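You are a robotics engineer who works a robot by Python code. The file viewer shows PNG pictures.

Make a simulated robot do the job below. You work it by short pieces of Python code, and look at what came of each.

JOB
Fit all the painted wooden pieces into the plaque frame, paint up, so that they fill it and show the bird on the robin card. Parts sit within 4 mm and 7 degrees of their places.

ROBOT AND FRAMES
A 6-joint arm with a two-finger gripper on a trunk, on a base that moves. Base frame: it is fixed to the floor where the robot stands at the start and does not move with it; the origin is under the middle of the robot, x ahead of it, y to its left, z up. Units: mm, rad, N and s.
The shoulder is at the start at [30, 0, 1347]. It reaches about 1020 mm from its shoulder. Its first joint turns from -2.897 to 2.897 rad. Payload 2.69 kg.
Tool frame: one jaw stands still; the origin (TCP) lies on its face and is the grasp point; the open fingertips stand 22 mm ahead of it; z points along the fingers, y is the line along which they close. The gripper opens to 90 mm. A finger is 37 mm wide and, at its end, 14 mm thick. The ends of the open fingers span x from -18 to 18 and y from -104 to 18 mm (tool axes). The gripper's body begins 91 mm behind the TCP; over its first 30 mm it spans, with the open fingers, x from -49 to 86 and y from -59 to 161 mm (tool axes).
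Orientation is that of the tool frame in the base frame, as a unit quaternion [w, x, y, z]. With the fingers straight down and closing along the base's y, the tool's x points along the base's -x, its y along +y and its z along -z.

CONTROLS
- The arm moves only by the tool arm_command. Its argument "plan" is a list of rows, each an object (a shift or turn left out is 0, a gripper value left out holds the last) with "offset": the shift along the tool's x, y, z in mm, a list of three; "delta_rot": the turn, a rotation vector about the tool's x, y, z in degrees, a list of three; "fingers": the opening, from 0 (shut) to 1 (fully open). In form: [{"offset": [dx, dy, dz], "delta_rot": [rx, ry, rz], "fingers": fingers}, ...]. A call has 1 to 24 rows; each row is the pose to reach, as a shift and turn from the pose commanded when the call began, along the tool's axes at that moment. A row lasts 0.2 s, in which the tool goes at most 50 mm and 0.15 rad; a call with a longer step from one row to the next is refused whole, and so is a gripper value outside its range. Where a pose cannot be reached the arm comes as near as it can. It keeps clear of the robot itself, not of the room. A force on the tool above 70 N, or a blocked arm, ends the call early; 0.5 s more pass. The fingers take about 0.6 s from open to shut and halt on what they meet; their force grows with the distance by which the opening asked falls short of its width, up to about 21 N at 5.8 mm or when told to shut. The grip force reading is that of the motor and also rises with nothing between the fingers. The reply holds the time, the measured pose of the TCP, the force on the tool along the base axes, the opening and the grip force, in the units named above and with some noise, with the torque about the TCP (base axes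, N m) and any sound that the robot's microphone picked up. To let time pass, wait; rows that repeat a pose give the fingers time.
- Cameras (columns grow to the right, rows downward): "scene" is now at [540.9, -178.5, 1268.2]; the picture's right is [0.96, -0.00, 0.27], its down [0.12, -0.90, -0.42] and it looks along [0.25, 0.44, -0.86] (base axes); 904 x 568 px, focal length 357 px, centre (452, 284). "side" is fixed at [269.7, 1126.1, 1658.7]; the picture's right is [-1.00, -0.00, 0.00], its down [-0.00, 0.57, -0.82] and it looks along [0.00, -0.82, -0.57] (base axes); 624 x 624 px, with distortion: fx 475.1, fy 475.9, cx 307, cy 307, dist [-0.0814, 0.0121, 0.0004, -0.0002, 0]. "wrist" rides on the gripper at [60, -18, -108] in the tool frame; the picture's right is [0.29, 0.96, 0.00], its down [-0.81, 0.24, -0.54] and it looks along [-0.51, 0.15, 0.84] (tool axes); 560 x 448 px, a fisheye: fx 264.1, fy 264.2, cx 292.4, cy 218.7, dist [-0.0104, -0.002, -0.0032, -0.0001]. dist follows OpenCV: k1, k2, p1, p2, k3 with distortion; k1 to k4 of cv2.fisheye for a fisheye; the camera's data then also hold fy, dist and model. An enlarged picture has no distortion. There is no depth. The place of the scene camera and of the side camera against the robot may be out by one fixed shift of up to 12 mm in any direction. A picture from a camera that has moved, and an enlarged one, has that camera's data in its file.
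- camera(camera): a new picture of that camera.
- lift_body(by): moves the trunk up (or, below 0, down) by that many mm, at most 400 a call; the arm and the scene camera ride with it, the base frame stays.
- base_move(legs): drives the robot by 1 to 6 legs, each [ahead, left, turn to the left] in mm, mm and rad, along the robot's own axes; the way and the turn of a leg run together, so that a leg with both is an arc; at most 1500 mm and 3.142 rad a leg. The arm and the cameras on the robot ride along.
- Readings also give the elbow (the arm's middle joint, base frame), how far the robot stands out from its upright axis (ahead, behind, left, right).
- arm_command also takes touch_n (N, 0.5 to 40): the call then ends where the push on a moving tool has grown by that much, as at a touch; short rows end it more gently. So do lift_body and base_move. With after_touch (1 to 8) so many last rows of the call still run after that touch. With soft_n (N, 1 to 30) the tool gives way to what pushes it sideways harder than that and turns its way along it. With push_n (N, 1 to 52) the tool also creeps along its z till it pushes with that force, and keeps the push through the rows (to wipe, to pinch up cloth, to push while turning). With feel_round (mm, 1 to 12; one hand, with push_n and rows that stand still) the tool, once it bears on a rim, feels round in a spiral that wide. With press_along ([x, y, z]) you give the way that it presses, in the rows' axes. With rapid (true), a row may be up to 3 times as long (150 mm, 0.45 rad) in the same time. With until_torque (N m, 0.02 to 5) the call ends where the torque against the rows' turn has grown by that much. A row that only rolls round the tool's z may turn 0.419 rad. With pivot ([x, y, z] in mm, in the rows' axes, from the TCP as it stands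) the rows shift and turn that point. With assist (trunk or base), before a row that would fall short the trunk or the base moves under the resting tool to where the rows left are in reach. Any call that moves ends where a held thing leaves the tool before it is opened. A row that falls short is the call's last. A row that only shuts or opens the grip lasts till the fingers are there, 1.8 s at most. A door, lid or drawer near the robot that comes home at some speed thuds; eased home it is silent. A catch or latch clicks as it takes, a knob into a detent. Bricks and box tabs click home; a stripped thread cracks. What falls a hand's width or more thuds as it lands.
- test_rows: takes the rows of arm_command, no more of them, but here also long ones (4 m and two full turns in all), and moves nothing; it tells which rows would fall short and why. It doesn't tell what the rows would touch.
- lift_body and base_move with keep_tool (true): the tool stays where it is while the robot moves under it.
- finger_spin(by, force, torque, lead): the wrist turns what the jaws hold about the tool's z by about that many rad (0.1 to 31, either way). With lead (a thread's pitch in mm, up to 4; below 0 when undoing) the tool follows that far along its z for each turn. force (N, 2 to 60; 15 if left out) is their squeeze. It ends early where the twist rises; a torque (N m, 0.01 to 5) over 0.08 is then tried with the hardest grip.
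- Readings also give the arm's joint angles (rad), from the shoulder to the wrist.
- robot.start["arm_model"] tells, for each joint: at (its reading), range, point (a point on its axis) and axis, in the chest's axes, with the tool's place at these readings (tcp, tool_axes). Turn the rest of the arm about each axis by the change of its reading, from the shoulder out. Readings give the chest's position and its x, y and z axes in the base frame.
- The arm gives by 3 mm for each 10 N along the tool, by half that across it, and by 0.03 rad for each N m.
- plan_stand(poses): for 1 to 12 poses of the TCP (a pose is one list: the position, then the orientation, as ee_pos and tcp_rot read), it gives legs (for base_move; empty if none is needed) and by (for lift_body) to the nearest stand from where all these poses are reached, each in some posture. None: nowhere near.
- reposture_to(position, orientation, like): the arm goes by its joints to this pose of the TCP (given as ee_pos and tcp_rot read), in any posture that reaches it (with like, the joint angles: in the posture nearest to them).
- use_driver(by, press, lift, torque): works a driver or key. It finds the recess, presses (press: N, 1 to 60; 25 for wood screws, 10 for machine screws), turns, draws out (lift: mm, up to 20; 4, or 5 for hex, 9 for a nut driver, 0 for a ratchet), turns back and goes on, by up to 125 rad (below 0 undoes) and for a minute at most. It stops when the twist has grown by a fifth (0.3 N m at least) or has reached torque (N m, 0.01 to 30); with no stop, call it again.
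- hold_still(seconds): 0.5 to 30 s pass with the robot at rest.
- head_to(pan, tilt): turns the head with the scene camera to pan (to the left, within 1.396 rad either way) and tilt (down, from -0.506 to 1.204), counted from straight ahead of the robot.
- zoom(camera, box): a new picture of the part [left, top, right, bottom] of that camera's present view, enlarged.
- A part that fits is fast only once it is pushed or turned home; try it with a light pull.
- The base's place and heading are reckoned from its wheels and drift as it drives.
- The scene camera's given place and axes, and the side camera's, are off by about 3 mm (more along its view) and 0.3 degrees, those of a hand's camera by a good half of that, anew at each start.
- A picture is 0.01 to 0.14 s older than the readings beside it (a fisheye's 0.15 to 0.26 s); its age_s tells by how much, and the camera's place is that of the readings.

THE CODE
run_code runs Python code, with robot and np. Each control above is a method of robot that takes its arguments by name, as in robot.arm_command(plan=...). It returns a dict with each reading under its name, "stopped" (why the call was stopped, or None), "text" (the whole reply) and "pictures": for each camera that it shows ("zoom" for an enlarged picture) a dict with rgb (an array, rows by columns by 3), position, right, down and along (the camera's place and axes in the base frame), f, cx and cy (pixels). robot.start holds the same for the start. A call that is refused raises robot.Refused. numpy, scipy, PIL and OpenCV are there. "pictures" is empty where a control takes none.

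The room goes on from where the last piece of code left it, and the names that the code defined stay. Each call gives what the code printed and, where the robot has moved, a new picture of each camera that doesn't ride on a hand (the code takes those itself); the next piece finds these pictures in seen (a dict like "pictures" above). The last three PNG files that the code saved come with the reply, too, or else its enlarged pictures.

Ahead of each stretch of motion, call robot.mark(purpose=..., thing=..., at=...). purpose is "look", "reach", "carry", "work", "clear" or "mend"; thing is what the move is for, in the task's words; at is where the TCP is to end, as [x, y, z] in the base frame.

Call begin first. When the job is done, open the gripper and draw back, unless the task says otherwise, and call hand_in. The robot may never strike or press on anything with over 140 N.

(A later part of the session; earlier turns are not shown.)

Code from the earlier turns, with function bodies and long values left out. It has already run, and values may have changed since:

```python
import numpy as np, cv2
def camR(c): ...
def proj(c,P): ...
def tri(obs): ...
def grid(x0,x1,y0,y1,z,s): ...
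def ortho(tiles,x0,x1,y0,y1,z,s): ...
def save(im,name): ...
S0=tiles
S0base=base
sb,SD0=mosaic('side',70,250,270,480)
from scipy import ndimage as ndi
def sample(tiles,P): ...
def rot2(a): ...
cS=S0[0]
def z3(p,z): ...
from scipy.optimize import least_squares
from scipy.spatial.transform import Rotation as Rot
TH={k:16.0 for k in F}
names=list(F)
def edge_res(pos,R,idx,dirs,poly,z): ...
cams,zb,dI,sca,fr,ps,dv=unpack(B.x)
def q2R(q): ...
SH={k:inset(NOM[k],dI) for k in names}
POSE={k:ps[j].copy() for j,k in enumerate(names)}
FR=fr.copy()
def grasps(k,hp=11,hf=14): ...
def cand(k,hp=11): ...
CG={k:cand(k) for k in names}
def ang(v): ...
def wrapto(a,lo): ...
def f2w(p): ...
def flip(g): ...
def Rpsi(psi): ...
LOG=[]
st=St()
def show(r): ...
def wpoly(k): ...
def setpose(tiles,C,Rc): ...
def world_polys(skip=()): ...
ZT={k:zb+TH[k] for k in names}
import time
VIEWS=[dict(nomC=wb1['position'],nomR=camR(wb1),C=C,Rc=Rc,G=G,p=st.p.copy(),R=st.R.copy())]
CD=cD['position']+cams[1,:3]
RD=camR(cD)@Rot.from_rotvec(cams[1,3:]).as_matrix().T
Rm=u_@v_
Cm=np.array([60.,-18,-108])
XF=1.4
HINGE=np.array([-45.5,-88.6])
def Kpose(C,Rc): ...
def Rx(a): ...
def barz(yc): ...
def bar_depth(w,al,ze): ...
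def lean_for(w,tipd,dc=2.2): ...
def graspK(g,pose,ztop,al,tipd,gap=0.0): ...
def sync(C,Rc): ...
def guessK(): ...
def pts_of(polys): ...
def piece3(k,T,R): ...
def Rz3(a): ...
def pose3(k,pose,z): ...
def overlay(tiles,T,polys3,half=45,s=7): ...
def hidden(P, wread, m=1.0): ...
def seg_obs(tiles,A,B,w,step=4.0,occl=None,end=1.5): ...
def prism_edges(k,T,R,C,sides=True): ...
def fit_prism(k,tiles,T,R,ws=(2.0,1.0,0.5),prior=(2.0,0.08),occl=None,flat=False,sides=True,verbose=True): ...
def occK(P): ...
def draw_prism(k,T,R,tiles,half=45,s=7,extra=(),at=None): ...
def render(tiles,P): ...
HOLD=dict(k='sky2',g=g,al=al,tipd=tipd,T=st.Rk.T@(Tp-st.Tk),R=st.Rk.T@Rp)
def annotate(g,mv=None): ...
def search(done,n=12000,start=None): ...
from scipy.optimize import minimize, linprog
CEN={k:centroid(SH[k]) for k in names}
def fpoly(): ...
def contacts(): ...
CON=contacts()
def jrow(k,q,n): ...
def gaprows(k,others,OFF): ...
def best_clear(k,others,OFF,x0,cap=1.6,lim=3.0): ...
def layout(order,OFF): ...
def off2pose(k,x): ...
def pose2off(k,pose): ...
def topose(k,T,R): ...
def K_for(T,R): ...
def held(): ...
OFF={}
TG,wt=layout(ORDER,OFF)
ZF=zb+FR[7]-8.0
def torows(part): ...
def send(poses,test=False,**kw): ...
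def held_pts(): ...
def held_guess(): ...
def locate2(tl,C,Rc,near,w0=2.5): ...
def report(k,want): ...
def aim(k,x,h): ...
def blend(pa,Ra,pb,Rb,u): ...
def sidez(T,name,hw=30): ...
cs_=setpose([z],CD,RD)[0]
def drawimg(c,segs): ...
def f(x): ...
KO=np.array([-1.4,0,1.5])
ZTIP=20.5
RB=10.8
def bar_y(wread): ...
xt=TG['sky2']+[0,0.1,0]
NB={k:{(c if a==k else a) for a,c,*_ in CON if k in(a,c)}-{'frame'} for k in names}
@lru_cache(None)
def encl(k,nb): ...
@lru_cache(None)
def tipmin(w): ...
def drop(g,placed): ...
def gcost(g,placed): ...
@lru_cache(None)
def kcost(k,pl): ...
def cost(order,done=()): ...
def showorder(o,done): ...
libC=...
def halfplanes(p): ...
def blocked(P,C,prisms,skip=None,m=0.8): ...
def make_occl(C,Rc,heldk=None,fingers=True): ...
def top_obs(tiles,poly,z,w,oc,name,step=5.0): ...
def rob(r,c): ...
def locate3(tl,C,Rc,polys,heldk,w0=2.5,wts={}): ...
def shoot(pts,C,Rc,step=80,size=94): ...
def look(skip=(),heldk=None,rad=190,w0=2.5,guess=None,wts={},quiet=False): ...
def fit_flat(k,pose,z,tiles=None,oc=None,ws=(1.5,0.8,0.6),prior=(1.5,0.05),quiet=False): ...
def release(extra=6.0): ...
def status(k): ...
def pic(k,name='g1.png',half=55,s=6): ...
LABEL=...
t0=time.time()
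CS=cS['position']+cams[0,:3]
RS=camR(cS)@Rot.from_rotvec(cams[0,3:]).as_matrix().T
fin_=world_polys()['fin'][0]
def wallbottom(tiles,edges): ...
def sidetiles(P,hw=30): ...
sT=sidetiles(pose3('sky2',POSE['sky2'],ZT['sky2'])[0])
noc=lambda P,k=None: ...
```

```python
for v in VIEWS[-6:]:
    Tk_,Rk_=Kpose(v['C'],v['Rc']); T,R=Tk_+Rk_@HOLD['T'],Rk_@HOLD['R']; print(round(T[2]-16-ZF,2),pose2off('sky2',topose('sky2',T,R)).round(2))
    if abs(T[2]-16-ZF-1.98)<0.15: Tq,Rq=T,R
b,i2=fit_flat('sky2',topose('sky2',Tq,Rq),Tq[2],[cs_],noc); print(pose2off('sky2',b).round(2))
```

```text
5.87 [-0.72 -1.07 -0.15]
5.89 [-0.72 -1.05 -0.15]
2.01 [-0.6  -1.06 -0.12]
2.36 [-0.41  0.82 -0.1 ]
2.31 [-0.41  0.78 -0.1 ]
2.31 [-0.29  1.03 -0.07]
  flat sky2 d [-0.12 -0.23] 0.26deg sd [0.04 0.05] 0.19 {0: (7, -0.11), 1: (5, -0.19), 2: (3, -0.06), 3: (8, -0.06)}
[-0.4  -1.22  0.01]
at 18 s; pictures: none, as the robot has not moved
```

```python
POSE['sky2']=off2pose('sky2',np.array([-0.82,0.13,0.02])); OFF['sky2']=pose2off('sky2',POSE['sky2'])
libD=r'''
def layout(order,OFF,goff=0.75):
    free=[k for k in order if k not in OFF]; ix={k:3*i for i,k in enumerate(free)}; wt={}
    for k in free: wt[k]=encl(k,frozenset((set(order[:order.index(k)])|set(OFF))&NB[k]))<1.25
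    A=[];b=[]
    for a,c,q,n,gv in CON:
        if a not in ix and c not in ix: continue
        row=np.zeros(3*len(free))
        for k,sg in((a,-1),(c,1)):
            if k in ix: row[ix[k]:ix[k]+3]=sg*jrow(k,q,n)
            elif k!='frame': gv=gv+sg*jrow(k,q,n)@OFF[k]
        late=a if c=='frame' or c in OFF or (a in ix and order.index(a)>order.index(c)) else c
        A.append(row);b.append(gv-(goff if wt[late] else 0))
    A,b=map(np.array,(A,b))
    def fun(x):
        e=np.exp(np.minimum(-(A@x+b)/0.22,30)); return e.sum()+0.01*x@x,-A.T@e/0.22+0.02*x
    s=minimize(fun,np.zeros(A.shape[1]),jac=True,method='L-BFGS-B')
    T=dict(OFF); T.update({k:s.x[ix[k]:ix[k]+3] for k in free}); return T,wt
def pockets(order,T,wt):
    return {k:round(best_clear(k,set(order[:order.index(k)]),T,T[k],cap=3,lim=4)[1],2) for k in order if wt.get(k)}
'''
open('libD.py','w').write(libD); exec(libD)
cands=[]
for WE in (12,25,50):
    kcost.cache_clear()
    for _ in range(4):
        c,o=search(['sky2'],n=30000); T_,wt=layout(['sky2']+o,OFF); showorder(o,['sky2']); print('    ',pockets(['sky2']+o,T_,wt)); cands.append(o)
```

```text
189.0 gb1 e3 d5 c2.0 86>11 | sky3 e3F d5 c2.0 82>189 | gb3 e1 d0 c2.0 -51>189 | gb2 e1 d1 c2.0 88>189 | brL e1 d6 c2.0 33>191 | brR e3F d7 c2.0 14>189 | skyTL e4 d5 c1.4 118>9 | grR e2F d8 c2.0 222>215 | grL e1 d8 c2.0 51>189 | tail e1 d2 c2.0 257>215 | beak e2 d2 c2.0 46>30 | skyTail e1 d10 c2.0 149>209 | skyBig e4 d0 c1.7 100>-40 | skyTri e0 d6 c2.0 16>140 | belly e1 d2 c2.0 96>189 | skyL e0 d0 c0.6 54>99 | sun e2F d4 c0.6 104>99 | wing e3F d1 c1.0 96>172 | breast e3 d9 c1.6 88>9 | head e1 d8 c0.6 139>189
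     {'skyL': np.float64(1.03), 'sun': np.float64(1.07), 'wing': np.float64(1.44), 'head': np.float64(1.1)}
189.0 gb1 e3 d5 c2.0 86>11 | gb3 e1 d0 c2.0 -51>189 | skyTL e4 d5 c1.4 118>9 | beak e2 d2 c2.0 46>30 | gb2 e1 d1 c2.0 88>189 | brL e1 d6 c2.0 33>191 | brR e3F d7 c2.0 14>189 | grL e1 d8 c2.0 51>189 | sky3 e3F d5 c2.0 82>189 | grR e2F d8 c2.0 222>215 | tail e1 d2 c2.0 257>215 | skyTail e1 d10 c2.0 149>209 | skyL e0 d0 c0.6 54>99 | belly e1 d2 c2.0 96>189 | skyBig e4 d0 c1.7 100>-40 | wing e3F d1 c1.0 96>172 | breast e3 d9 c1.6 88>9 | skyTri e0 d6 c2.0 16>140 | head e1 d8 c0.6 139>189 | sun e2F d4 c0.6 104>99
     {'skyL': np.float64(1.03), 'wing': np.float64(1.44), 'head': np.float64(1.1), 'sun': np.float64(1.07)}
189.0 gb1 e3 d5 c2.0 86>11 | gb3 e1 d0 c2.0 -51>189 | gb2 e1 d1 c2.0 88>189 | brL e1 d6 c2.0 33>191 | skyTL e4 d5 c1.4 118>9 | brR e3F d7 c2.0 14>189 | grL e1 d8 c2.0 51>189 | grR e2F d8 c2.0 222>215 | beak e2 d2 c2.0 46>30 | tail e1 d2 c2.0 257>215 | sky3 e3F d5 c2.0 82>189 | skyL e0 d0 c0.6 54>99 | skyTail e1 d10 c2.0 149>209 | belly e1 d2 c2.0 96>189 | skyBig e4 d0 c1.7 100>-40 | wing e3F d1 c1.0 96>172 | skyTri e0 d6 c2.0 16>140 | sun e2F d4 c0.6 104>99 | breast e3 d9 c1.6 88>9 | head e1 d8 c0.6 139>189
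     {'skyL': np.float64(1.03), 'wing': np.float64(1.44), 'sun': np.float64(1.07), 'head': np.float64(1.1)}
189.0 gb1 e3 d5 c2.0 86>11 | gb3 e1 d0 c2.0 -51>189 | gb2 e1 d1 c2.0 88>189 | brL e1 d6 c2.0 33>191 | grL e1 d8 c2.0 51>189 | brR e3F d7 c2.0 14>189 | grR e2F d8 c2.0 222>215 | skyTL e4 d5 c1.4 118>9 | tail e1 d2 c2.0 257>215 | skyTail e1 d10 c2.0 149>209 | sky3 e3F d5 c2.0 82>189 | beak e2 d2 c2.0 46>30 | skyBig e4 d0 c1.7 100>-40 | belly e1 d2 c2.0 96>189 | skyTri e0 d6 c2.0 16>140 | skyL e0 d0 c0.6 54>99 | sun e2F d4 c0.6 104>99 | wing e3F d1 c1.0 96>172 | breast e3 d9 c1.6 88>9 | head e1 d8 c0.6 139>189
     {'skyL': np.float64(1.03), 'sun': np.float64(1.07), 'wing': np.float64(1.44), 'head': np.float64(1.1)}
233.4 gb3 e1 d0 c2.0 -51>189 | sky3 e3F d5 c2.0 82>189 | skyBig e4 d0 c2.0 100>-40 | gb1 e3 d5 c2.0 86>11 | gb2 e1 d1 c2.0 88>189 | skyTri e0 d6 c2.0 16>140 | skyTL e4 d5 c1.4 118>9 | brL e1 d6 c2.0 33>191 | brR e3F d7 c2.0 14>189 | grL e1 d8 c2.0 51>189 | sun e1 d3 c1.3 180>175 | beak e2 d2 c2.0 46>30 | grR e2F d8 c2.0 222>215 | skyTail e1F d8 c2.0 -31>29 | skyL e0 d0 c0.6 54>99 | tail e3 d9 c0.8 71>29 | belly e1 d2 c2.0 96>189 | wing e3F d1 c1.0 96>172 | breast e3 d9 c1.6 88>9 | head e1 d8 c0.6 139>189
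     {'skyL': np.float64(1.05), 'tail': np.float64(1.37), 'wing': np.float64(1.6), 'head': np.float64(1.1)}
233.4 gb3 e1 d0 c2.0 -51>189 | gb1 e3 d5 c2.0 86>11 | skyTL e4 d5 c1.4 118>9 | gb2 e1 d1 c2.0 88>189 | brL e1 d6 c2.0 33>191 | grL e1 d8 c2.0 51>189 | beak e2 d2 c2.0 46>30 | sky3 e3F d5 c2.0 82>189 | skyBig e4 d0 c2.0 100>-40 | brR e3F d7 c2.0 14>189 | skyTri e0 d6 c2.0 16>140 | sun e1 d3 c1.3 180>175 | grR e2F d8 c2.0 222>215 | skyTail e1F d8 c2.0 -31>29 | belly e1 d2 c2.0 96>189 | tail e3 d9 c0.8 71>29 | skyL e0 d0 c0.6 54>99 | wing e3F d1 c1.0 96>172 | breast e3 d9 c1.6 88>9 | head e1 d8 c0.6 139>189
     {'tail': np.float64(1.37), 'skyL': np.float64(1.05), 'wing': np.float64(1.6), 'head': np.float64(1.1)}
233.4 gb1 e3 d5 c2.0 86>11 | gb3 e1 d0 c2.0 -51>189 | sky3 e3F d5 c2.0 82>189 | skyBig e4 d0 c2.0 100>-40 | gb2 e1 d1 c2.0 88>189 | skyTL e4 d5 c1.4 118>9 | beak e2 d2 c2.0 46>30 | brL e1 d6 c2.0 33>191 | skyTri e0 d6 c2.0 16>140 | brR e3F d7 c2.0 14>189 | grL e1 d8 c2.0 51>189 | grR e2F d8 c2.0 222>215 | skyL e0 d0 c0.6 54>99 | sun e1 d3 c1.3 180>175 | skyTail e1F d8 c2.0 -31>29 | tail e3 d9 c0.8 71>29 | belly e1 d2 c2.0 96>189 | wing e3F d1 c1.0 96>172 | breast e3 d9 c1.6 88>9 | head e1 d8 c0.6 139>189
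     {'skyL': np.float64(1.05), 'tail': np.float64(1.37), 'wing': np.float64(1.6), 'head': np.float64(1.1)}
233.4 gb3 e1 d0 c2.0 -51>189 | gb1 e3 d5 c2.0 86>11 | sky3 e3F d5 c2.0 82>189 | gb2 e1 d1 c2.0 88>189 | skyBig e4 d0 c2.0 100>-40 | skyTL e4 d5 c1.4 118>9 | beak e2 d2 c2.0 46>30 | brL e1 d6 c2.0 33>191 | grL e1 d8 c2.0 51>189 | skyTri e0 d6 c2.0 16>140 | sun e1 d3 c1.3 180>175 | brR e3F d7 c2.0 14>189 | grR e2F d8 c2.0 222>215 | skyL e0 d0 c0.6 54>99 | skyTail e1F d8 c2.0 -31>29 | tail e3 d9 c0.8 71>29 | belly e1 d2 c2.0 96>189 | wing e3F d1 c1.0 96>172 | breast e3 d9 c1.6 88>9 | head e1 d8 c0.6 139>189
     {'skyL': np.float64(1.05), 'tail': np.float64(1.37), 'wing': np.float64(1.6), 'head': np.float64(1.1)}
357.1 gb1 e3 d5 c2.0 86>11 | sun e0 d3 c2.0 83>78 | skyTri e1 d8 c2.0 135>258 | gb3 e1 d0 c2.0 -51>189 | sky3 e3F d5 c2.0 82>189 | skyTL e4 d5 c1.4 118>9 | beak e2 d2 c2.0 46>30 | skyL e0 d0 c2.0 54>99 | head e1F d0 c2.0 -41>9 | breast e3 d4 c2.0 88>9 | skyBig e0 d14 c1.9 190>50 | skyTail e1F d8 c2.0 -31>29 | belly e3F d0 c2.0 89>182 | grL e1 d13 c2.0 51>189 | tail e1F d2 c2.0 77>35 | wing e1 d1 c0.6 106>182 | gb2 e1 d19 c2.0 88>189 | grR e2F d17 c2.0 222>215 | brR e3 d13 c0.7 194>9 | brL e3 d11 c0.6 211>9
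     {'wing': np.float64(0.94), 'brR': np.float64(1.25), 'brL': np.float64(0.82)}
295.7 gb1 e3 d5 c2.0 86>11 | skyTL e4 d5 c1.4 118>9 | gb3 e1 d0 c2.0 -51>189 | gb2 e1 d1 c2.0 88>189 | brL e1 d6 c2.0 33>191 | brR e3F d7 c2.0 14>189 | beak e2 d2 c2.0 46>30 | grR e2F d8 c2.0 222>215 | tail e1 d2 c2.0 257>215 | sun e2F d3 c2.0 104>99 | grL e1 d8 c2.0 51>189 | skyTri e1 d8 c2.0 135>258 | sky3 e3F d5 c2.0 82>189 | skyL e0 d0 c0.6 54>99 | belly e1 d2 c2.0 96>189 | skyTail e1 d15 c1.8 149>209 | skyBig e4 d8 c1.7 100>-40 | wing e3F d1 c1.0 96>172 | breast e3 d9 c1.6 88>9 | head e1 d8 c0.6 139>189
     {'skyL': np.float64(1.08), 'wing': np.float64(1.49), 'head': np.float64(1.18)}
295.7 gb1 e3 d5 c2.0 86>11 | gb3 e1 d0 c2.0 -51>189 | gb2 e1 d1 c2.0 88>189 | skyTL e4 d5 c1.4 118>9 | brL e1 d6 c2.0 33>191 | brR e3F d7 c2.0 14>189 | grR e2F d8 c2.0 222>215 | tail e1 d2 c2.0 257>215 | sun e2F d3 c2.0 104>99 | skyTri e1 d8 c2.0 135>258 | beak e2 d2 c2.0 46>30 | grL e1 d8 c2.0 51>189 | sky3 e3F d5 c2.0 82>189 | skyTail e1 d15 c1.8 149>209 | belly e1 d2 c2.0 96>189 | skyBig e4 d8 c1.7 100>-40 | wing e3F d1 c1.0 96>172 | skyL e0 d0 c0.6 54>99 | breast e3 d9 c1.6 88>9 | head e1 d8 c0.6 139>189
     {'wing': np.float64(1.49), 'skyL': np.float64(1.08), 'head': np.float64(1.18)}
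295.7 gb3 e1 d0 c2.0 -51>189 | gb1 e3 d5 c2.0 86>11 | gb2 e1 d1 c2.0 88>189 | brL e1 d6 c2.0 33>191 | grL e1 d8 c2.0 51>189 | brR e3F d7 c2.0 14>189 | grR e2F d8 c2.0 222>215 | tail e1 d2 c2.0 257>215 | skyTL e4 d5 c1.4 118>9 | beak e2 d2 c2.0 46>30 | skyL e0 d0 c0.6 54>99 | sun e2F d3 c2.0 104>99 | belly e1 d2 c2.0 96>189 | skyTri e1 d8 c2.0 135>258 | skyTail e1 d15 c1.8 149>209 | sky3 e3F d5 c2.0 82>189 | skyBig e4 d8 c1.7 100>-40 | wing e3F d1 c1.0 96>172 | breast e3 d9 c1.6 88>9 | head e1 d8 c0.6 139>189
     {'skyL': np.float64(1.08), 'wing': np.float64(1.49), 'head': np.float64(1.18)}
at 18 s; pictures: none, as the robot has not moved
```

```python
ORDER='sky2 gb1 gb3 gb2 skyTL sky3 skyBig skyTri sun beak brL brR grL grR skyL skyTail tail belly wing breast head'.split()
WE=25; kcost.cache_clear(); showorder(ORDER[1:],['sky2'])
libE=r'''
def finger_pts(wread):
    xs=XF+np.linspace(-18.5,18.5,9); F_=[[x,y,z] for x in xs for y,z in((0.6,ZTIP),(5,ZTIP),(10,ZTIP-.5),(15,ZTIP-3),(18.5,ZTIP-9),(19.5,0),(20,-15),(0.8,ZTIP-2.5))]
    yc=bar_y(wread); zc=barz(yc); B=[]
    for x in np.linspace(-22,22,12):
        e=max(abs(x)-12.5,0); r=np.sqrt(max(RB**2-e*e,0))*(1 if e==0 else 0.92)
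        B+=[[XF+x,yc+r*np.sin(a),zc+r*np.cos(a)] for a in np.radians(np.arange(-120,100,15))]
    a=np.arctan2(yc-HINGE[0],zc-HINGE[1])-np.arctan2(-57-HINGE[0],5.5-HINGE[1])
    for y,z in((-74,3),(-76,-10),(-76,-25)):
        dy,dz=y-HINGE[0],z-HINGE[1]; B+=[[x,HINGE[0]+dy*np.cos(a)+dz*np.sin(a),HINGE[1]-dy*np.sin(a)+dz*np.cos(a)] for x in xs]
    return np.array(F_),np.array(B)
def hmap(xy,skip=None,m=0.7,state=None):
    h=np.full(len(xy),zb); q=np.abs((xy-FR[1:3])@rot2(FR[0]))
    h[(q<FR[5:7]/2+12+m).all(1)]=zb+10; h[(q<FR[5:7]/2+m).all(1)]=ZF+8; h[(q<FR[3:5]/2-m).all(1)]=ZF
    for k in names:
        if k==skip: continue
        p,z=(wpoly(k),ZT[k]) if state is None else state[k]
        if np.abs(xy-p.mean(0)).max(1).min()>75: continue
        n,d=halfplanes(p); ins=((xy@n.T-d).max(1)<m)&(xy>p.min(0)-m).all(1)&(xy<p.max(0)+m).all(1); h[ins]=np.maximum(h[ins],z)
    return h
def clear_of(P,skip=None,m=0.7,state=None): return (P[:,2]-hmap(P[:,:2],skip,m,state)).min()
def wread_for(w,al,tipd): return -bar_depth(w,al,ZTIP-tipd)[1]-9.6
CARDP=np.array([813,151,869.]); CARDN=np.array([-0.8503,-0.1682,0.4987])
def card_clear(Tk,Rk): return min((Tk+Rk@np.array(c)-CARDP)@CARDN-r for c,r in(((-15,122,-122),62),((68,-18,-118),26),((0,-20,-110),58),((0,0,-240),70),((0,10,10),22)))
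def future(k):
    s={}
    for j in names:
        if j in OFF or ORDER.index(j)>=ORDER.index(k): s[j]=(wpoly(j),ZT[j])
        else: po=off2pose(j,TG[j]); s[j]=(SH[j]@rot2(po[0]).T+po[1:],ZF+TH[j])
    return s
def eval_grasp(g,tipd,dc=2.0,extra=4.5):
    k=g['k']; S=future(k); al=lean_for(g['w'],tipd,dc); wo=wread_for(g['w']+extra,al,tipd); wc=wread_for(g['w'],al,tipd)
    Tk,Rk=graspK(g,POSE[k],ZT[k],al,tipd,0.8); Fp,Bp=finger_pts(wo)
    pc=min(clear_of(Tk+Fp@Rk.T,k,1.5,S),clear_of(Tk+Bp@Rk.T,k,1.5,S)); cc=card_clear(Tk,Rk)
    Tk,Rk=graspK(g,off2pose(k,TG[k]),ZF+TH[k],al,tipd); Fp,Bp=finger_pts(wc+3.8)
    dF=0.5-clear_of(Tk+Fp@Rk.T,k,0.9,S); dB=0.5-clear_of(Tk+Bp@Rk.T,k,0.9,S)
    return dict(g=g,tipd=tipd,al=al,wo=wo,wc=wc,pc=pc,cc=cc,dF=dF,dB=dB,d=max(0,dF,dB))
def choose(k,verbose=True,edge=None):
    pl=set(ORDER[:ORDER.index(k)]); gs=[g for g in CG[k] if edge is None or (g['e'],g['flip'])==edge]; c0=min(gcost(g,pl) for g in gs); E=[]
    for g in [g for g in gs if gcost(g,pl)<c0+6][::1]:
        for tipd in (5.5,6.5,7.5,9,10.5,12,13.5,15,17):
            if tipd>TH[k]-2: continue
            e=eval_grasp(g,tipd)
            if e['al']>19.5 or e['pc']<1.0 or e['cc']<12: continue
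            e['score']=e['d']+0.5*(e['d']>0)+0.06*e['al']+0.15*max(0,7.5-tipd)+0.06*abs(g['com'])+(0.08*abs(g['xc'])+0.1*max(0,10-g['marg']) if g['kind']=='vert' else 0.05*max(0,28-g['hi']+g['lo']))+(0.6 if g['flip'] and g['kind']=='vert' else 0)+abs(g['psi1']-g['psi0'])/300; E.append(e)
    if not E: print(k,'no grasp'); return None
    e=min(E,key=lambda e:e['score']); g=e['g']
    if verbose: print(f"{k}: e{g['e']}{'F' if g['flip'] else ''} {g['kind']} slope{g['slope']:.0f} s{g['s']:.0f} w{g['w']:.1f} xc{g['xc']:.0f} com{g['com']:.0f} marg{g['marg']:.0f} tip{e['tipd']} lean{e['al']:.0f} pick{e['pc']:.1f} card{e['cc']:.0f} dropF{e['dF']:.1f} dropB{e['dB']:.1f} psi {g['psi0']:.0f}>{g['psi1']:.0f}")
    return e
'''
open('libE.py','w').write(libE); exec(libE)
TG,WTS=layout(ORDER,OFF); print(pockets(ORDER,TG,WTS)); print({k:v.round(2).tolist() for k,v in TG.items()})
t0=time.time(); PL={k:choose(k) for k in ORDER[1:]}; print(time.time()-t0)
```

```text
233.4 gb1 e3 d5 c2.0 86>11 | gb3 e1 d0 c2.0 -51>189 | gb2 e1 d1 c2.0 88>189 | skyTL e4 d5 c1.4 118>9 | sky3 e3F d5 c2.0 82>189 | skyBig e4 d0 c2.0 100>-40 | skyTri e0 d6 c2.0 16>140 | sun e1 d3 c1.3 180>175 | beak e2 d2 c2.0 46>30 | brL e1 d6 c2.0 33>191 | brR e3F d7 c2.0 14>189 | grL e1 d8 c2.0 51>189 | grR e2F d8 c2.0 222>215 | skyL e0 d0 c0.6 54>99 | skyTail e1F d8 c2.0 -31>29 | tail e3 d9 c0.8 71>29 | belly e1 d2 c2.0 96>189 | wing e3F d1 c1.0 96>172 | breast e3 d9 c1.6 88>9 | head e1 d8 c0.6 139>189
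{'skyL': np.float64(1.05), 'tail': np.float64(1.37), 'wing': np.float64(1.6), 'head': np.float64(1.1)}
{'sky2': [-0.82, 0.13, 0.02], 'gb1': [0.04, -0.45, 0.1], 'gb3': [0.11, -0.35, 0.01], 'gb2': [0.12, -0.41, 0.0], 'skyTL': [-0.47, 0.24, -0.0], 'sky3': [0.03, 0.28, -0.06], 'skyBig': [0.11, 0.29, 0.0], 'skyTri': [0.09, 0.19, 0.01], 'sun': [0.11, 0.32, -0.01], 'beak': [-0.97, 0.26, -0.0], 'brL': [-0.1, -0.82, 0.01], 'brR': [-0.01, -0.62, 0.12], 'grL': [-0.18, -1.2, 0.02], 'grR': [0.17, -0.63, 0.08], 'skyL': [0.27, -0.82, -0.01], 'skyTail': [0.02, 0.56, 0.06], 'tail': [-0.3, -0.05, 0.09], 'belly': [-0.68, -0.93, -0.15], 'wing': [-0.39, -0.62, -0.13], 'breast': [-0.09, -0.76, -0.04], 'head': [-0.36, -0.28, -0.03]}
gb1: e3 side slope2 s16 w15.9 xc-11 com1 marg3 tip13.5 lean12 pick1.3 card45 dropF-2.1 dropB6.8 psi 86>11
gb3: e3F side slope2 s29 w21.3 xc11 com-0 marg3 tip9 lean16 pick1.2 card53 dropF1.3 dropB-1.1 psi -49>191
gb2 no grasp
skyTL: e4 vert slope0 s20 w41.0 xc-3 com-10 marg9 tip12 lean5 pick3.2 card56 dropF4.5 dropB5.3 psi 118>9
sky3: e3F vert slope0 s30 w25.8 xc0 com-2 marg14 tip13.5 lean6 pick2.4 card39 dropF-2.0 dropB6.0 psi 82>189
skyBig: e4 vert slope0 s17 w54.1 xc1 com-1 marg13 tip7.5 lean10 pick3.4 card83 dropF-0.7 dropB-2.9 psi 100>-40
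skyTri: e1F vert slope0 s18 w34.3 xc-1 com1 marg13 tip5.5 lean14 pick2.0 card275 dropF6.0 dropB3.8 psi -45>78
sun: e1 vert slope0 s36 w39.6 xc0 com-14 marg10 tip12 lean5 pick5.1 card174 dropF2.5 dropB3.4 psi 180>175
beak: e1F vert slope0 s5 w27.3 xc-6 com-6 marg8 tip5.5 lean18 pick7.4 card73 dropF-0.0 dropB-7.2 psi 114>99
brL: e3F side slope2 s41 w20.8 xc-11 com4 marg3 tip7.5 lean19 pick2.9 card211 dropF5.8 dropB-2.9 psi 31>189
brR: e3F side slope2 s53 w17.0 xc-11 com0 marg3 tip10.5 lean17 pick2.8 card241 dropF8.7 dropB-2.9 psi 14>189
grL: e1 side slope7 s28 w27.3 xc-11 com-0 marg3 tip5.5 lean18 pick1.4 card183 dropF8.0 dropB5.8 psi 51>189
grR: e2F vert slope0 s19 w36.4 xc1 com-16 marg13 tip5.5 lean14 pick2.2 card225 dropF8.0 dropB-1.9 psi 222>215
skyL no grasp
skyTail: e1F vert slope0 s22 w25.8 xc-4 com-8 marg10 tip5.5 lean19 pick1.2 card77 dropF7.9 dropB0.8 psi -31>29
tail: e3 side slope6 s35 w31.3 xc11 com-0 marg3 tip12 lean7 pick6.6 card31 dropF8.5 dropB9.8 psi 71>29
belly: e3F side slope7 s50 w25.8 xc-11 com0 marg3 tip5.5 lean19 pick7.2 card196 dropF1.9 dropB-5.2 psi 89>182
wing: e3F side slope10 s15 w32.6 xc-11 com0 marg3 tip7.5 lean12 pick14.1 card173 dropF2.0 dropB2.2 psi 96>172
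breast: e3 side slope3 s28 w34.9 xc11 com-0 marg3 tip17 lean0 pick9.0 card43 dropF-8.5 dropB9.5 psi 88>9
head: e1 vert slope0 s23 w37.0 xc-0 com2 marg14 tip5.5 lean14 pick10.2 card285 dropF8.0 dropB6.1 psi 139>189
92.28919696807861
at 18 s; pictures: none, as the robot has not moved
```

```python
libF=r'''
AM=robot.start['arm_model']; JI=[0,1,3,4,5,6]
AX=np.array(AM['axis'])[JI]; AX/=np.linalg.norm(AX,axis=1,keepdims=True); PT=np.array(AM['point'])[JI]; Q0=np.array(AM['at'])[JI]; RNG=np.array(AM['range'])[JI]
_u,_s,_v=np.linalg.svd(np.array(AM['tool_axes']).T); TA=_u@_v; CH=np.array([5.,0,1346]); CHR=Rot.from_rotvec([0,0.0033,0]).as_matrix()
def rodr(a,t):
    K=np.array([[0,-a[2],a[1]],[a[2],0,-a[0]],[-a[1],a[0],0]]); return np.eye(3)+np.sin(t)*K+(1-np.cos(t))*K@K
def fk(q):
    R=CHR.copy(); t=CH.copy(); ax=[];pt=[]
    for a,p,d in zip(AX,PT,q-Q0):
        ax.append(R@a); pt.append(R@p+t); Rj=rodr(a,d); t=t+R@(p-Rj@p); R=R@Rj
    P=R@np.array(AM['tcp'])+t; ax=np.array(ax); J=np.vstack([np.cross(ax,P-np.array(pt)).T,ax.T*200])
    return P,R@TA,J
def ik(p,R,q,n=25):
    q=np.array(q,float)
    for _ in range(n):
        P,Rq,J=fk(q); e=np.concatenate([p-P,200*Rot.from_matrix(R@Rq.T).as_rotvec()])
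        if np.abs(e).max()<0.05: break
        dq=np.linalg.solve(J.T@J+4*np.eye(6),J.T@e); q+=dq*min(1,0.4/np.abs(dq).max())
    return q,np.abs(e).max()
def ik_psi(p,R,psi):
    az=np.arctan2(p[1],p[0]-30); q,_=ik(p,Rpsi(psi),[-az,1.1,1.5,0,0.55,np.radians(90-psi)+az])
    for u in (0.33,0.66,1): q,e=ik(p,blend(p,Rpsi(psi),p,R,u)[1],q)
    return q
def ikK(Tk,Rk,psi): return ik_psi(Tk-Rk@KO-[4.5,3,9.5],Rk,psi)
def qpath(P):
    q=np.array(st.q)[JI]; out=[q]
    for p,R,f in P: q,e=ik(p,R,q); out.append(q)
    return np.array(out)
'''
open('libF.py','w').write(libF); exec(libF)
for r_ in LOG[:6]:
    P_,R_,_=fk(np.array(r_['joint angles'])[JI]); print((P_-r_['ee_pos']).round(1),np.degrees(Rot.from_matrix(R_@q2R(r_['tcp_rot']).T).as_rotvec()).round(1))
for k,e in PL.items():
    if e is None: continue
    g=e['g']; qa=ikK(*graspK(g,POSE[k],ZT[k],e['al'],e['tipd']),g['psi0']); qb=ikK(*graspK(g,off2pose(k,TG[k]),ZF+TH[k],e['al'],e['tipd']),g['psi1']); print(k,qa[3:].round(2),qb[3:].round(2))
for k in('gb2','skyL'):
    for g in cand(k)[::5]+[flip(dict(x,flip=False)) for x in cand(k)[::5]]:
        g.setdefault('flip',False); annotate(g)
        for tipd in(7.5,13):
            e=eval_grasp(g,tipd); Tk,Rk=graspK(g,POSE[k],ZT[k],e['al'],tipd)
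            qs=[ikK(Tk,Rk,g['psi0']+d)[3:].round(2).tolist() for d in(-360,0,360) if abs(g['psi0']+d-90-ang(g['pw']))<215]
            print(k,g['e'],g['flip'],g['s'],tipd,'lean %.0f pc %.1f dF %.1f dB %.1f'%(e['al'],e['pc'],e['dF'],e['dB']),round(g['psi0']),round(g['psi1']),qs)
```

```text
ky3 [ 0.1   1.36 -0.11] [ 0.02  0.6  -1.51]
skyBig [0.16 1.32 0.37] [-0.47  0.3   2.93]
skyTri [-1.09  0.28  4.09] [ 0.62  0.43 -0.29]
sun [-0.04  0.81 -1.84] [ 0.03  0.55 -1.44]
beak [ 0.37  1.03 -0.2 ] [ 0.77  0.46 -0.63]
brL [-2.25  0.1   4.05] [ 0.09  0.71 -1.48]
brR [ 1.76  0.19 -0.85] [-0.    0.63 -1.58]
grL [ 1.95  0.13 -0.75] [ 0.09  0.72 -1.46]
grR [-0.31  0.7  -2.32] [-0.22  0.55 -1.89]
skyTail [-0.62  0.45  3.04] [ 2.18  0.17 -1.03]
tail [0.15 0.75 0.37] [0.28 0.18 0.88]
belly [ 0.57  0.62 -0.72] [ 0.09  0.73 -1.47]
wing [0.34 0.57 0.31] [ 0.12  0.6  -1.36]
breast [0.   0.9  0.09] [0.   0.36 1.7 ]
head [ 0.27  0.49 -1.27] [ 0.04  0.76 -1.49]
gb2 1 False 20.0 7.5 lean 23 pc -19.9 dF -0.3 dB -0.6 88 189 [[0.67, 0.67, -0.71]]
gb2 1 False 20.0 13 lean 11 pc -15.4 dF 5.4 dB -1.3 88 189 [[0.39, 0.53, -0.41]]
gb2 1 False 25.0 7.5 lean 23 pc -19.8 dF -0.3 dB -0.7 88 189 [[0.67, 0.66, -0.72]]
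gb2 1 False 25.0 13 lean 11 pc -15.3 dF 5.4 dB -1.4 88 189 [[0.39, 0.52, -0.41]]
gb2 1 False 30.0 7.5 lean 22 pc -19.6 dF -0.3 dB -0.7 88 189 [[0.68, 0.64, -0.73]]
gb2 1 False 30.0 13 lean 11 pc -15.2 dF 5.4 dB -1.4 88 189 [[0.4, 0.51, -0.42]]
gb2 1 False 35.0 7.5 lean 22 pc -19.5 dF -0.3 dB -0.7 88 189 [[0.68, 0.63, -0.74]]
gb2 1 False 35.0 13 lean 11 pc -15.1 dF 5.4 dB -1.4 88 189 [[0.4, 0.49, -0.43]]
gb2 1 False 40.0 7.5 lean 22 pc -19.4 dF -0.3 dB -0.7 88 189 [[0.69, 0.62, -0.75]]
gb2 1 False 40.0 13 lean 10 pc -15.0 dF 5.4 dB -1.4 88 189 [[0.41, 0.48, -0.43]]
gb2 1 False 45.0 7.5 lean 22 pc -19.2 dF -0.3 dB -0.7 88 189 [[0.7, 0.6, -0.76]]
gb2 1 False 45.0 13 lean 10 pc -14.9 dF 5.4 dB -1.4 88 189 [[0.41, 0.47, -0.44]]
gb2 3 False 34.0 7.5 lean 21 pc -11.1 dF -8.3 dB 7.2 -90 11 [[-0.73, 0.57, 3.9], [-0.73, 0.57, -2.39]]
gb2 3 False 34.0 13 lean 10 pc -6.8 dF -2.6 dB 6.5 -90 11 [[-0.42, 0.44, 3.54], [-0.42, 0.44, -2.74]]
gb2 3 False 39.0 7.5 lean 22 pc -7.3 dF -8.3 dB 7.3 -90 11 [[-0.72, 0.58, 3.89], [-0.72, 0.58, -2.4]]
gb2 3 False 39.0 13 lean 10 pc -6.8 dF -2.6 dB 6.6 -90 11 [[-0.41, 0.46, 3.54], [-0.41, 0.46, -2.75]]
gb2 3 False 44.0 7.5 lean 22 pc -7.4 dF -8.3 dB 7.3 -90 11 [[-0.72, 0.6, 3.87], [-0.72, 0.6, -2.41]]
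gb2 3 False 44.0 13 lean 10 pc -6.5 dF -2.6 dB 6.6 -90 11 [[-0.41, 0.47, 3.53], [-0.41, 0.47, -2.75]]
gb2 3 False 49.0 7.5 lean 22 pc -7.5 dF -8.3 dB 7.3 -90 11 [[-0.71, 0.61, 3.86], [-0.71, 0.61, -2.42]]
gb2 3 False 49.0 13 lean 11 pc -4.7 dF -2.6 dB 6.6 -90 11 [[-0.4, 0.48, 3.52], [-0.4, 0.48, -2.76]]
gb2 3 False 54.0 7.5 lean 22 pc -7.7 dF -8.3 dB 7.3 -90 11 [[-0.7, 0.62, 3.85], [-0.7, 0.62, -2.43]]
gb2 3 False 54.0 13 lean 11 pc -4.7 dF -2.6 dB 6.6 -90 11 [[-0.4, 0.5, 3.52], [-0.4, 0.5, -2.77]]
gb2 3 False 59.0 7.5 lean 23 pc -7.8 dF -8.3 dB 7.3 -90 11 [[-0.69, 0.64, 3.84], [-0.69, 0.64, -2.44]]
gb2 3 False 59.0 13 lean 11 pc -3.3 dF -2.6 dB 6.6 -90 11 [[-0.39, 0.51, 3.51], [-0.39, 0.51, -2.77]]
gb2 1 True 20.0 7.5 lean 23 pc -7.9 dF -8.3 dB 7.4 -92 9 [[-0.67, 0.67, 3.85], [-0.67, 0.67, -2.43]]
gb2 1 True 20.0 13 lean 11 pc -3.4 dF -2.6 dB 6.7 -92 9 [[-0.38, 0.53, 3.54], [-0.38, 0.53, -2.75]]
gb2 1 True 25.0 7.5 lean 23 pc -7.8 dF -8.3 dB 7.3 -92 9 [[-0.67, 0.65, 3.86], [-0.67, 0.65, -2.42]]
gb2 1 True 25.0 13 lean 11 pc -3.3 dF -2.6 dB 6.6 -92 9 [[-0.39, 0.52, 3.54], [-0.39, 0.52, -2.74]]
gb2 1 True 30.0 7.5 lean 22 pc -7.6 dF -8.3 dB 7.3 -92 9 [[-0.68, 0.64, 3.87], [-0.68, 0.64, -2.41]]
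gb2 1 True 30.0 13 lean 11 pc -4.7 dF -2.6 dB 6.6 -92 9 [[-0.39, 0.5, 3.55], [-0.39, 0.5, -2.73]]
gb2 1 True 35.0 7.5 lean 22 pc -7.5 dF -8.3 dB 7.3 -92 9 [[-0.68, 0.62, 3.88], [-0.68, 0.62, -2.4]]
gb2 1 True 35.0 13 lean 11 pc -4.6 dF -2.6 dB 6.6 -92 9 [[-0.4, 0.49, 3.55], [-0.4, 0.49, -2.73]]
gb2 1 True 40.0 7.5 lean 22 pc -7.4 dF -8.3 dB 7.3 -92 9 [[-0.69, 0.61, 3.89], [-0.69, 0.61, -2.39]]
gb2 1 True 40.0 13 lean 10 pc -6.9 dF -2.6 dB 6.6 -92 9 [[-0.4, 0.47, 3.56], [-0.4, 0.47, -2.72]]
gb2 1 True 45.0 7.5 lean 22 pc -7.8 dF -8.3 dB 7.3 -92 9 [[-0.7, 0.6, 3.9], [-0.7, 0.6, -2.38]]
gb2 1 True 45.0 13 lean 10 pc -6.8 dF -2.6 dB 6.6 -92 9 [[-0.41, 0.46, 3.57], [-0.41, 0.46, -2.72]]
gb2 3 True 34.0 7.5 lean 21 pc -19.1 dF -0.3 dB -0.8 90 191 [[0.68, 0.61, -0.78]]
gb2 3 True 34.0 13 lean 10 pc -14.8 dF 5.4 dB -1.5 90 191 [[0.41, 0.47, -0.47]]
gb2 3 True 39.0 7.5 lean 22 pc -19.3 dF -0.3 dB -0.7 90 191 [[0.67, 0.62, -0.77]]
gb2 3 True 39.0 13 lean 10 pc -14.9 dF 5.4 dB -1.4 90 191 [[0.4, 0.48, -0.47]]
gb2 3 True 44.0 7.5 lean 22 pc -19.4 dF -0.3 dB -0.7 90 191 [[0.66, 0.64, -0.76]]
gb2 3 True 44.0 13 lean 10 pc -15.0 dF 5.4 dB -1.4 90 191 [[0.4, 0.49, -0.46]]
gb2 3 True 49.0 7.5 lean 22 pc -19.5 dF -0.3 dB -0.7 90 191 [[0.66, 0.65, -0.75]]
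gb2 3 True 49.0 13 lean 11 pc -15.1 dF 5.4 dB -1.4 90 191 [[0.39, 0.51, -0.45]]
gb2 3 True 54.0 7.5 lean 22 pc -19.7 dF -0.3 dB -0.7 90 191 [[0.65, 0.67, -0.74]]
gb2 3 True 54.0 13 lean 11 pc -15.2 dF 5.4 dB -1.4 90 191 [[0.39, 0.52, -0.45]]
gb2 3 True 59.0 7.5 lean 23 pc -19.8 dF -0.3 dB -0.7 90 191 [[0.65, 0.68, -0.73]]
gb2 3 True 59.0 13 lean 11 pc -15.3 dF 5.4 dB -1.4 90 191 [[0.38, 0.53, -0.44]]
skyL 0 False 13.0 7.5 lean 11 pc -7.4 dF 8.0 dB -2.2 54 99 [[0.21, 0.45, 0.87]]
skyL 0 False 13.0 13 lean 4 pc -6.9 dF 13.5 dB -2.6 54 99 [[0.07, 0.62, 1.02]]
skyL 0 False 18.0 7.5 lean 11 pc -7.4 dF 0.0 dB -2.2 54 99 [[0.21, 0.45, 0.88]]
skyL 0 False 18.0 13 lean 4 pc -6.7 dF 5.5 dB -2.7 54 99 [[0.06, 0.61, 1.03]]
skyL 0 False 23.0 7.5 lean 10 pc -6.7 dF 0.0 dB -2.3 54 99 [[0.21, 0.45, 0.89]]
skyL 0 False 23.0 13 lean 4 pc -5.8 dF 5.5 dB -2.7 54 99 [[0.06, 0.61, 1.04]]
skyL 0 False 28.0 7.5 lean 10 pc -5.0 dF 8.0 dB -2.3 54 99 [[0.2, 0.44, 0.9]]
skyL 0 False 28.0 13 lean 4 pc -4.9 dF 13.5 dB -2.7 54 99 [[0.06, 0.6, 1.04]]
skyL 2 False 11.0 7.5 lean 10 pc 2.8 dF 8.0 dB 5.7 243 288 [[-0.13, 0.87, -2.07]]
skyL 2 False 11.0 13 lean 4 pc 3.0 dF 13.5 dB 5.3 243 288 [[-0.06, 0.7, -2.13]]
skyL 2 False 16.0 7.5 lean 10 pc 2.8 dF 8.0 dB 5.7 243 288 [[-0.13, 0.88, -2.08]]
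skyL 2 False 16.0 13 lean 4 pc 3.0 dF 13.5 dB 5.3 243 288 [[-0.06, 0.71, -2.14]]
skyL 2 False 26.0 7.5 lean 10 pc 2.7 dF 14.0 dB 5.7 243 288 [[-0.13, 0.9, -2.09]]
skyL 2 False 26.0 13 lean 4 pc -2.9 dF 19.5 dB 5.3 243 288 [[-0.06, 0.73, -2.15]]
skyL 3 False 21.0 7.5 lean 10 pc 2.8 dF 14.0 dB 13.7 -58 -13 [[-0.28, 0.7, 3.3], [-0.28, 0.7, -2.98]]
skyL 3 False 21.0 13 lean 4 pc 3.0 dF 19.5 dB 13.3 -58 -13 [[-0.11, 0.69, 3.14], [-0.11, 0.69, -3.15]]
skyL 3 False 26.0 7.5 lean 10 pc 2.8 dF 14.0 dB 13.7 -58 -13 [[-0.27, 0.72, 3.3], [-0.27, 0.72, -2.99]]
skyL 3 False 26.0 13 lean 4 pc 3.0 dF 19.5 dB 13.3 -58 -13 [[-0.11, 0.71, 3.13], [-0.11, 0.71, -3.15]]
skyL 0 True 13.0 7.5 lean 11 pc 0.7 dF -8.0 dB 5.8 234 279 [[-0.1, 0.95, -1.98]]
skyL 0 True 13.0 13 lean 4 pc -5.8 dF -2.5 dB 5.4 234 279 [[-0.05, 0.76, -2.03]]
skyL 0 True 18.0 7.5 lean 11 pc 0.7 dF -8.0 dB 5.8 234 279 [[-0.1, 0.94, -1.97]]
skyL 0 True 18.0 13 lean 4 pc -5.8 dF -2.5 dB 5.3 234 279 [[-0.05, 0.75, -2.02]]
skyL 0 True 23.0 7.5 lean 10 pc 0.7 dF -8.0 dB 5.7 234 279 [[-0.1, 0.92, -1.97]]
skyL 0 True 23.0 13 lean 4 pc -5.8 dF -2.5 dB 5.3 234 279 [[-0.05, 0.74, -2.02]]
skyL 0 True 28.0 7.5 lean 10 pc 2.7 dF -8.0 dB 5.7 234 279 [[-0.1, 0.91, -1.96]]
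skyL 0 True 28.0 13 lean 4 pc -2.9 dF -2.5 dB 5.3 234 279 [[-0.05, 0.73, -2.01]]
skyL 2 True 11.0 7.5 lean 10 pc 2.2 dF 8.0 dB -2.3 63 108 [[0.25, 0.45, 0.71]]
skyL 2 True 11.0 13 lean 4 pc 3.0 dF 13.5 dB -2.7 63 108 [[0.08, 0.58, 0.89]]
skyL 2 True 16.0 7.5 lean 10 pc -0.1 dF 8.0 dB -2.3 63 108 [[0.25, 0.46, 0.71]]
skyL 2 True 16.0 13 lean 4 pc -0.8 dF 13.5 dB -2.7 63 108 [[0.08, 0.59, 0.89]]
skyL 2 True 26.0 7.5 lean 10 pc -5.8 dF 8.0 dB -2.3 63 108 [[0.25, 0.47, 0.7]]
skyL 2 True 26.0 13 lean 4 pc -4.9 dF 13.5 dB -2.7 63 108 [[0.08, 0.61, 0.88]]
skyL 3 True 21.0 7.5 lean 10 pc 2.8 dF 8.0 dB 19.7 122 167 [[0.27, 0.75, -0.33]]
skyL 3 True 21.0 13 lean 4 pc 3.0 dF 13.5 dB 19.3 122 167 [[0.12, 0.71, -0.18]]
skyL 3 True 26.0 7.5 lean 10 pc 2.8 dF 8.0 dB 19.7 122 167 [[0.26, 0.77, -0.32]]
skyL 3 True 26.0 13 lean 4 pc 3.0 dF 13.5 dB 19.3 122 167 [[0.11, 0.72, -0.18]]
at 18 s; pictures: none, as the robot has not moved
```

```python
for dzt in(0,-200,-300,-380):
    CH[2]=1346+dzt; print(dzt,[ik_psi(np.array([x,y,900.]),Rpsi(90),90)[[1,2,4]].round(2).tolist() for x,y in((470,100),(620,100),(440,273),(540,470),(800,-167))])
CH[2]=1346-330
libG=r'''
def inpoly(xy,p,m):
    n,d=halfplanes(p); return ((xy@n.T-d).max(1)<m)&(xy>p.min(0)-m).all(1)&(xy<p.max(0)+m).all(1)
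def static_h(xy,m):
    h=np.full(len(xy),zb); q=np.abs((xy-FR[1:3])@rot2(FR[0]))
    h[((q[:,0]<FR[5]/2+10.5+m)&(q[:,1]<56+m))|((q[:,1]<FR[6]/2+10.5+m)&(q[:,0]<68+m))]=zb+10.5
    h[(q<FR[5:7]/2+m).all(1)]=ZF+8; h[(q<FR[3:5]/2-m).all(1)]=ZF; return h
def hmap(xy,skip=None,m=0.7,state=None):
    h=static_h(xy,m)
    for k in names:
        if k==skip: continue
        p,z=(wpoly(k),ZT[k]) if state is None else state[k]
        if np.abs(xy-p.mean(0)).max(1).min()>75: continue
        ins=inpoly(xy,p,m); h[ins]=np.maximum(h[ins],z)
    return h
def options(k):
    base=[x for x in grasps(k) if x['w']<57 and abs(x['com'])<25 and ((x['kind']=='vert' and x['marg']>4 and abs(x['xc'])<7.5) or (x['kind']=='side' and x['slope']<11 and x['marg']>1 and x['hi']-x['lo']>18))]
    for g in base: g['flip']=False
    base=[g for g in base if int(g['s'])%2==0]; out=[]
    FP={j:(lambda po:SH[j]@rot2(po[0]).T+po[1:])(off2pose(j,TG[j])) for j in names}
    for g in base+[flip(g) for g in base]:
        for tipd in (5.5,7.5,9.5,11.5,13.5,17):
            if tipd>TH[k]-2: continue
            al=lean_for(g['w'],tipd,2.0)
            if al>20: continue
            wo=wread_for(g['w']+4.5,al,tipd); wc=wread_for(g['w'],al,tipd)
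            Ta,Ra=graspK(g,POSE[k],ZT[k],al,tipd,0.8); P=Ta+np.vstack(finger_pts(wo))@Ra.T
            pc=(P[:,2]-static_h(P[:,:2],1.3)).min(); cc=card_clear(Ta,Ra)
            if pc<0.9 or cc<12: continue
            pk=frozenset(j for j in names if j!=k and j not in OFF and np.linalg.norm(wpoly(j).mean(0)-Ta[:2])<130 and (inpoly(P[:,:2],wpoly(j),1.5)&(P[:,2]<ZT[j]+1.5)).any())
            Tb,Rb=graspK(g,off2pose(k,TG[k]),ZF+TH[k],al,tipd); P=Tb+np.vstack(finger_pts(wc+3.8))@Rb.T
            dr={'':0.5-(P[:,2]-static_h(P[:,:2],0.9)).min()}
            for j in names:
                if j!=k:
                    i=inpoly(P[:,:2],FP[j],0.9)
                    if i.any(): dr[j]=0.5+ZF+TH[j]-P[i,2].min()
            out.append(dict(g=g,tipd=tipd,al=al,wo=wo,wc=wc,pc=pc,cc=cc,pk=pk,dr=dr,Ta=Ta,Ra=Ra,Tb=Tb,Rb=Rb))
    cache={}; res=[]
    for e in out:
        g=e['g']; key=(g['e'],g['flip'],e['tipd'],int(g['s'])//12)
        if key not in cache:
            ps_=[]
            for T_,R_ in((e['Ta'],e['Ra']),(e['Tb'],e['Rb'])):
                az=ang(T_[:2]-[30,0]); p0=wrapto(ang(R_[:2,1]),az-90); c=[]
                for p in(p0,p0-360,p0+360):
                    if abs(p-az-90)>205: continue
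                    q=ikK(T_,R_,p)
                    if abs(q[5])<2.9 and q[4]>0.3: c.append(p)
                ps_.append(c)
            cache[key]=min(((a,b) for a in ps_[0] for b in ps_[1]),key=lambda x:abs(x[0]-x[1]),default=None)
        if cache[key] is None: continue
        e['psi0'],e['psi1']=cache[key]
        e['q']=0.05*e['al']+0.25*max(0,7.5-e['tipd'])+0.05*abs(g['com'])+0.15*max(0,abs(g['com'])-15)+(0.08*abs(g['xc'])+0.12*max(0,10-g['marg'])+0.7*g['flip'] if g['kind']=='vert' else 0.06*max(0,28-g['hi']+g['lo'])+0.04*g['slope'])+abs(e['psi1']-e['psi0'])/250
        res.append(e)
    return res
def edrop(e,pl): return max(0,max(v for j,v in e['dr'].items() if j=='' or j in pl))
def ecost(e,pl):
    d=edrop(e,pl); return 0.7*d+1.0*(d>0.3)+0.25*max(0,d-7)**2+100*len(e['pk']-pl)+e['q']
def edesc(k,e,pl): g=e['g']; return f"{k}: e{g['e']}{'F' if g['flip'] else ''} {g['kind']}{g['slope']:.0f} s{g['s']:.0f} w{g['w']:.1f} xc{g['xc']:.0f} com{g['com']:.0f} marg{g['marg']:.0f} tip{e['tipd']} lean{e['al']:.0f} pick{e['pc']:.1f} card{e['cc']:.0f} drop{edrop(e,pl):.1f} psi {e['psi0']:.0f}>{e['psi1']:.0f} {set(e['pk']-pl) or ''}"
'''
open('libG.py','w').write(libG); exec(libG)
t0=time.time(); OPT={k:options(k) for k in names if k not in OFF}; print(time.time()-t0,{k:len(v) for k,v in OPT.items()})
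# cleat check
a=ortho(setpose(S0,CS,RS),430,690,-30,280,zb+10.5,3).copy(); G_=grid(430,690,-30,280,0,3).reshape(-1,3); h=static_h(G_[:,:2],0).reshape(a.shape[:2]); a[cv2.Canny((h-zb).astype(np.uint8)*15,20,40)>0]=(255,0,0); save(a,'g1.png')
for i,k in enumerate(ORDER[1:]):
    pl=frozenset(ORDER[:i+1]); print(edesc(k,min(OPT[k],key=lambda e:ecost(e,pl)),pl) if OPT[k] else k)
```

```text
0 [[1.07, 1.98, 0.1], [1.21, 1.47, 0.47], [1.09, 1.85, 0.2], [1.38, 1.0, 0.76], [1.88, -0.1, 1.36]]
-200 [[0.59, 2.12, 0.43], [0.82, 1.61, 0.71], [0.64, 1.99, 0.5], [1.01, 1.19, 0.94], [1.5, 0.17, 1.47]]
-300 [[0.38, 2.1, 0.66], [0.66, 1.59, 0.89], [0.45, 1.97, 0.72], [0.89, 1.15, 1.1], [1.38, 0.15, 1.61]]
-380 [[0.25, 2.02, 0.87], [0.57, 1.52, 1.06], [0.33, 1.9, 0.91], [0.82, 1.07, 1.26], [1.31, 0.09, 1.74]]
88.59725999832153 {'skyTL': 189, 'sky3': 35, 'skyBig': 208, 'skyTri': 150, 'sun': 150, 'skyTail': 55, 'skyL': 172, 'beak': 130, 'head': 169, 'breast': 290, 'wing': 408, 'tail': 429, 'belly': 187, 'grL': 314, 'grR': 70, 'brL': 366, 'brR': 272, 'gb1': 84, 'gb2': 108, 'gb3': 262}
gb1: e3 side2 s16 w15.9 xc-11 com1 marg3 tip13.5 lean12 pick1.3 card45 drop6.8 psi 86>11 
gb3: e1 side2 s38 w21.3 xc11 com0 marg3 tip7.5 lean19 pick0.9 card56 drop0.0 psi -51>189 
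gb2: e1F side2 s16 w17.8 xc-11 com-18 marg3 tip11.5 lean14 pick1.2 card154 drop6.9 psi 268>9 
skyTL: e2F vert0 s8 w41.5 xc1 com-6 marg7 tip7.5 lean10 pick2.8 card58 drop0.0 psi 139>30 
sky3: e3F vert0 s30 w25.8 xc0 com-2 marg14 tip13.5 lean6 pick2.4 card39 drop6.0 psi 82>189 
skyBig: e4 vert0 s18 w54.1 xc-0 com-2 marg14 tip7.5 lean10 pick3.4 card84 drop0.0 psi 100>-40 
skyTri: e0 vert0 s24 w27.5 xc0 com-3 marg14 tip5.5 lean18 pick1.4 card255 drop6.7 psi 16>140 
sun: e1 vert0 s36 w39.6 xc0 com-14 marg10 tip11.5 lean6 pick5.1 card173 drop3.4 psi 180>175 
beak: e1F vert0 s6 w27.3 xc-5 com-5 marg9 tip5.5 lean18 pick7.4 card73 drop0.1 psi 114>99 
brL: e1 side2 s42 w20.7 xc-11 com1 marg3 tip7.5 lean20 pick2.8 card214 drop5.8 psi 33>191 
brR: e1 side2 s42 w17.0 xc-11 com-0 marg3 tip9.5 lean19 pick2.6 card249 drop7.7 psi 16>191 
grL: e1 side7 s28 w27.3 xc-11 com-0 marg3 tip5.5 lean18 pick1.4 card183 drop8.0 psi 51>189 
grR: e2F vert0 s20 w36.4 xc2 com-15 marg12 tip5.5 lean14 pick2.2 card226 drop8.0 psi 222>216 
skyL: e0F side9 s28 w41.1 xc-11 com0 marg3 tip13.5 lean4 pick2.5 card134 drop5.2 psi 234>279 
skyTail: e1F vert0 s24 w25.8 xc-2 com-6 marg12 tip5.5 lean19 pick1.2 card78 drop7.9 psi -31>30 
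tail: e1 side6 s20 w32.1 xc-11 com8 marg3 tip13.5 lean4 pick6.5 card70 drop9.7 psi 257>216 
belly: e3F side7 s50 w25.8 xc-11 com0 marg3 tip5.5 lean19 pick7.2 card196 drop1.9 psi 89>182 
wing: e1 side10 s28 w32.7 xc-11 com0 marg3 tip7.5 lean12 pick14.1 card177 drop2.2 psi 106>182 
breast: e1F side3 s20 w34.9 xc11 com0 marg3 tip17 lean0 pick9.0 card49 drop9.5 psi 91>12 
head: e1 vert0 s24 w37.0 xc-1 com1 marg13 tip5.5 lean14 pick10.2 card285 drop8.0 psi 139>189
at 18 s; pictures: g1.png
```

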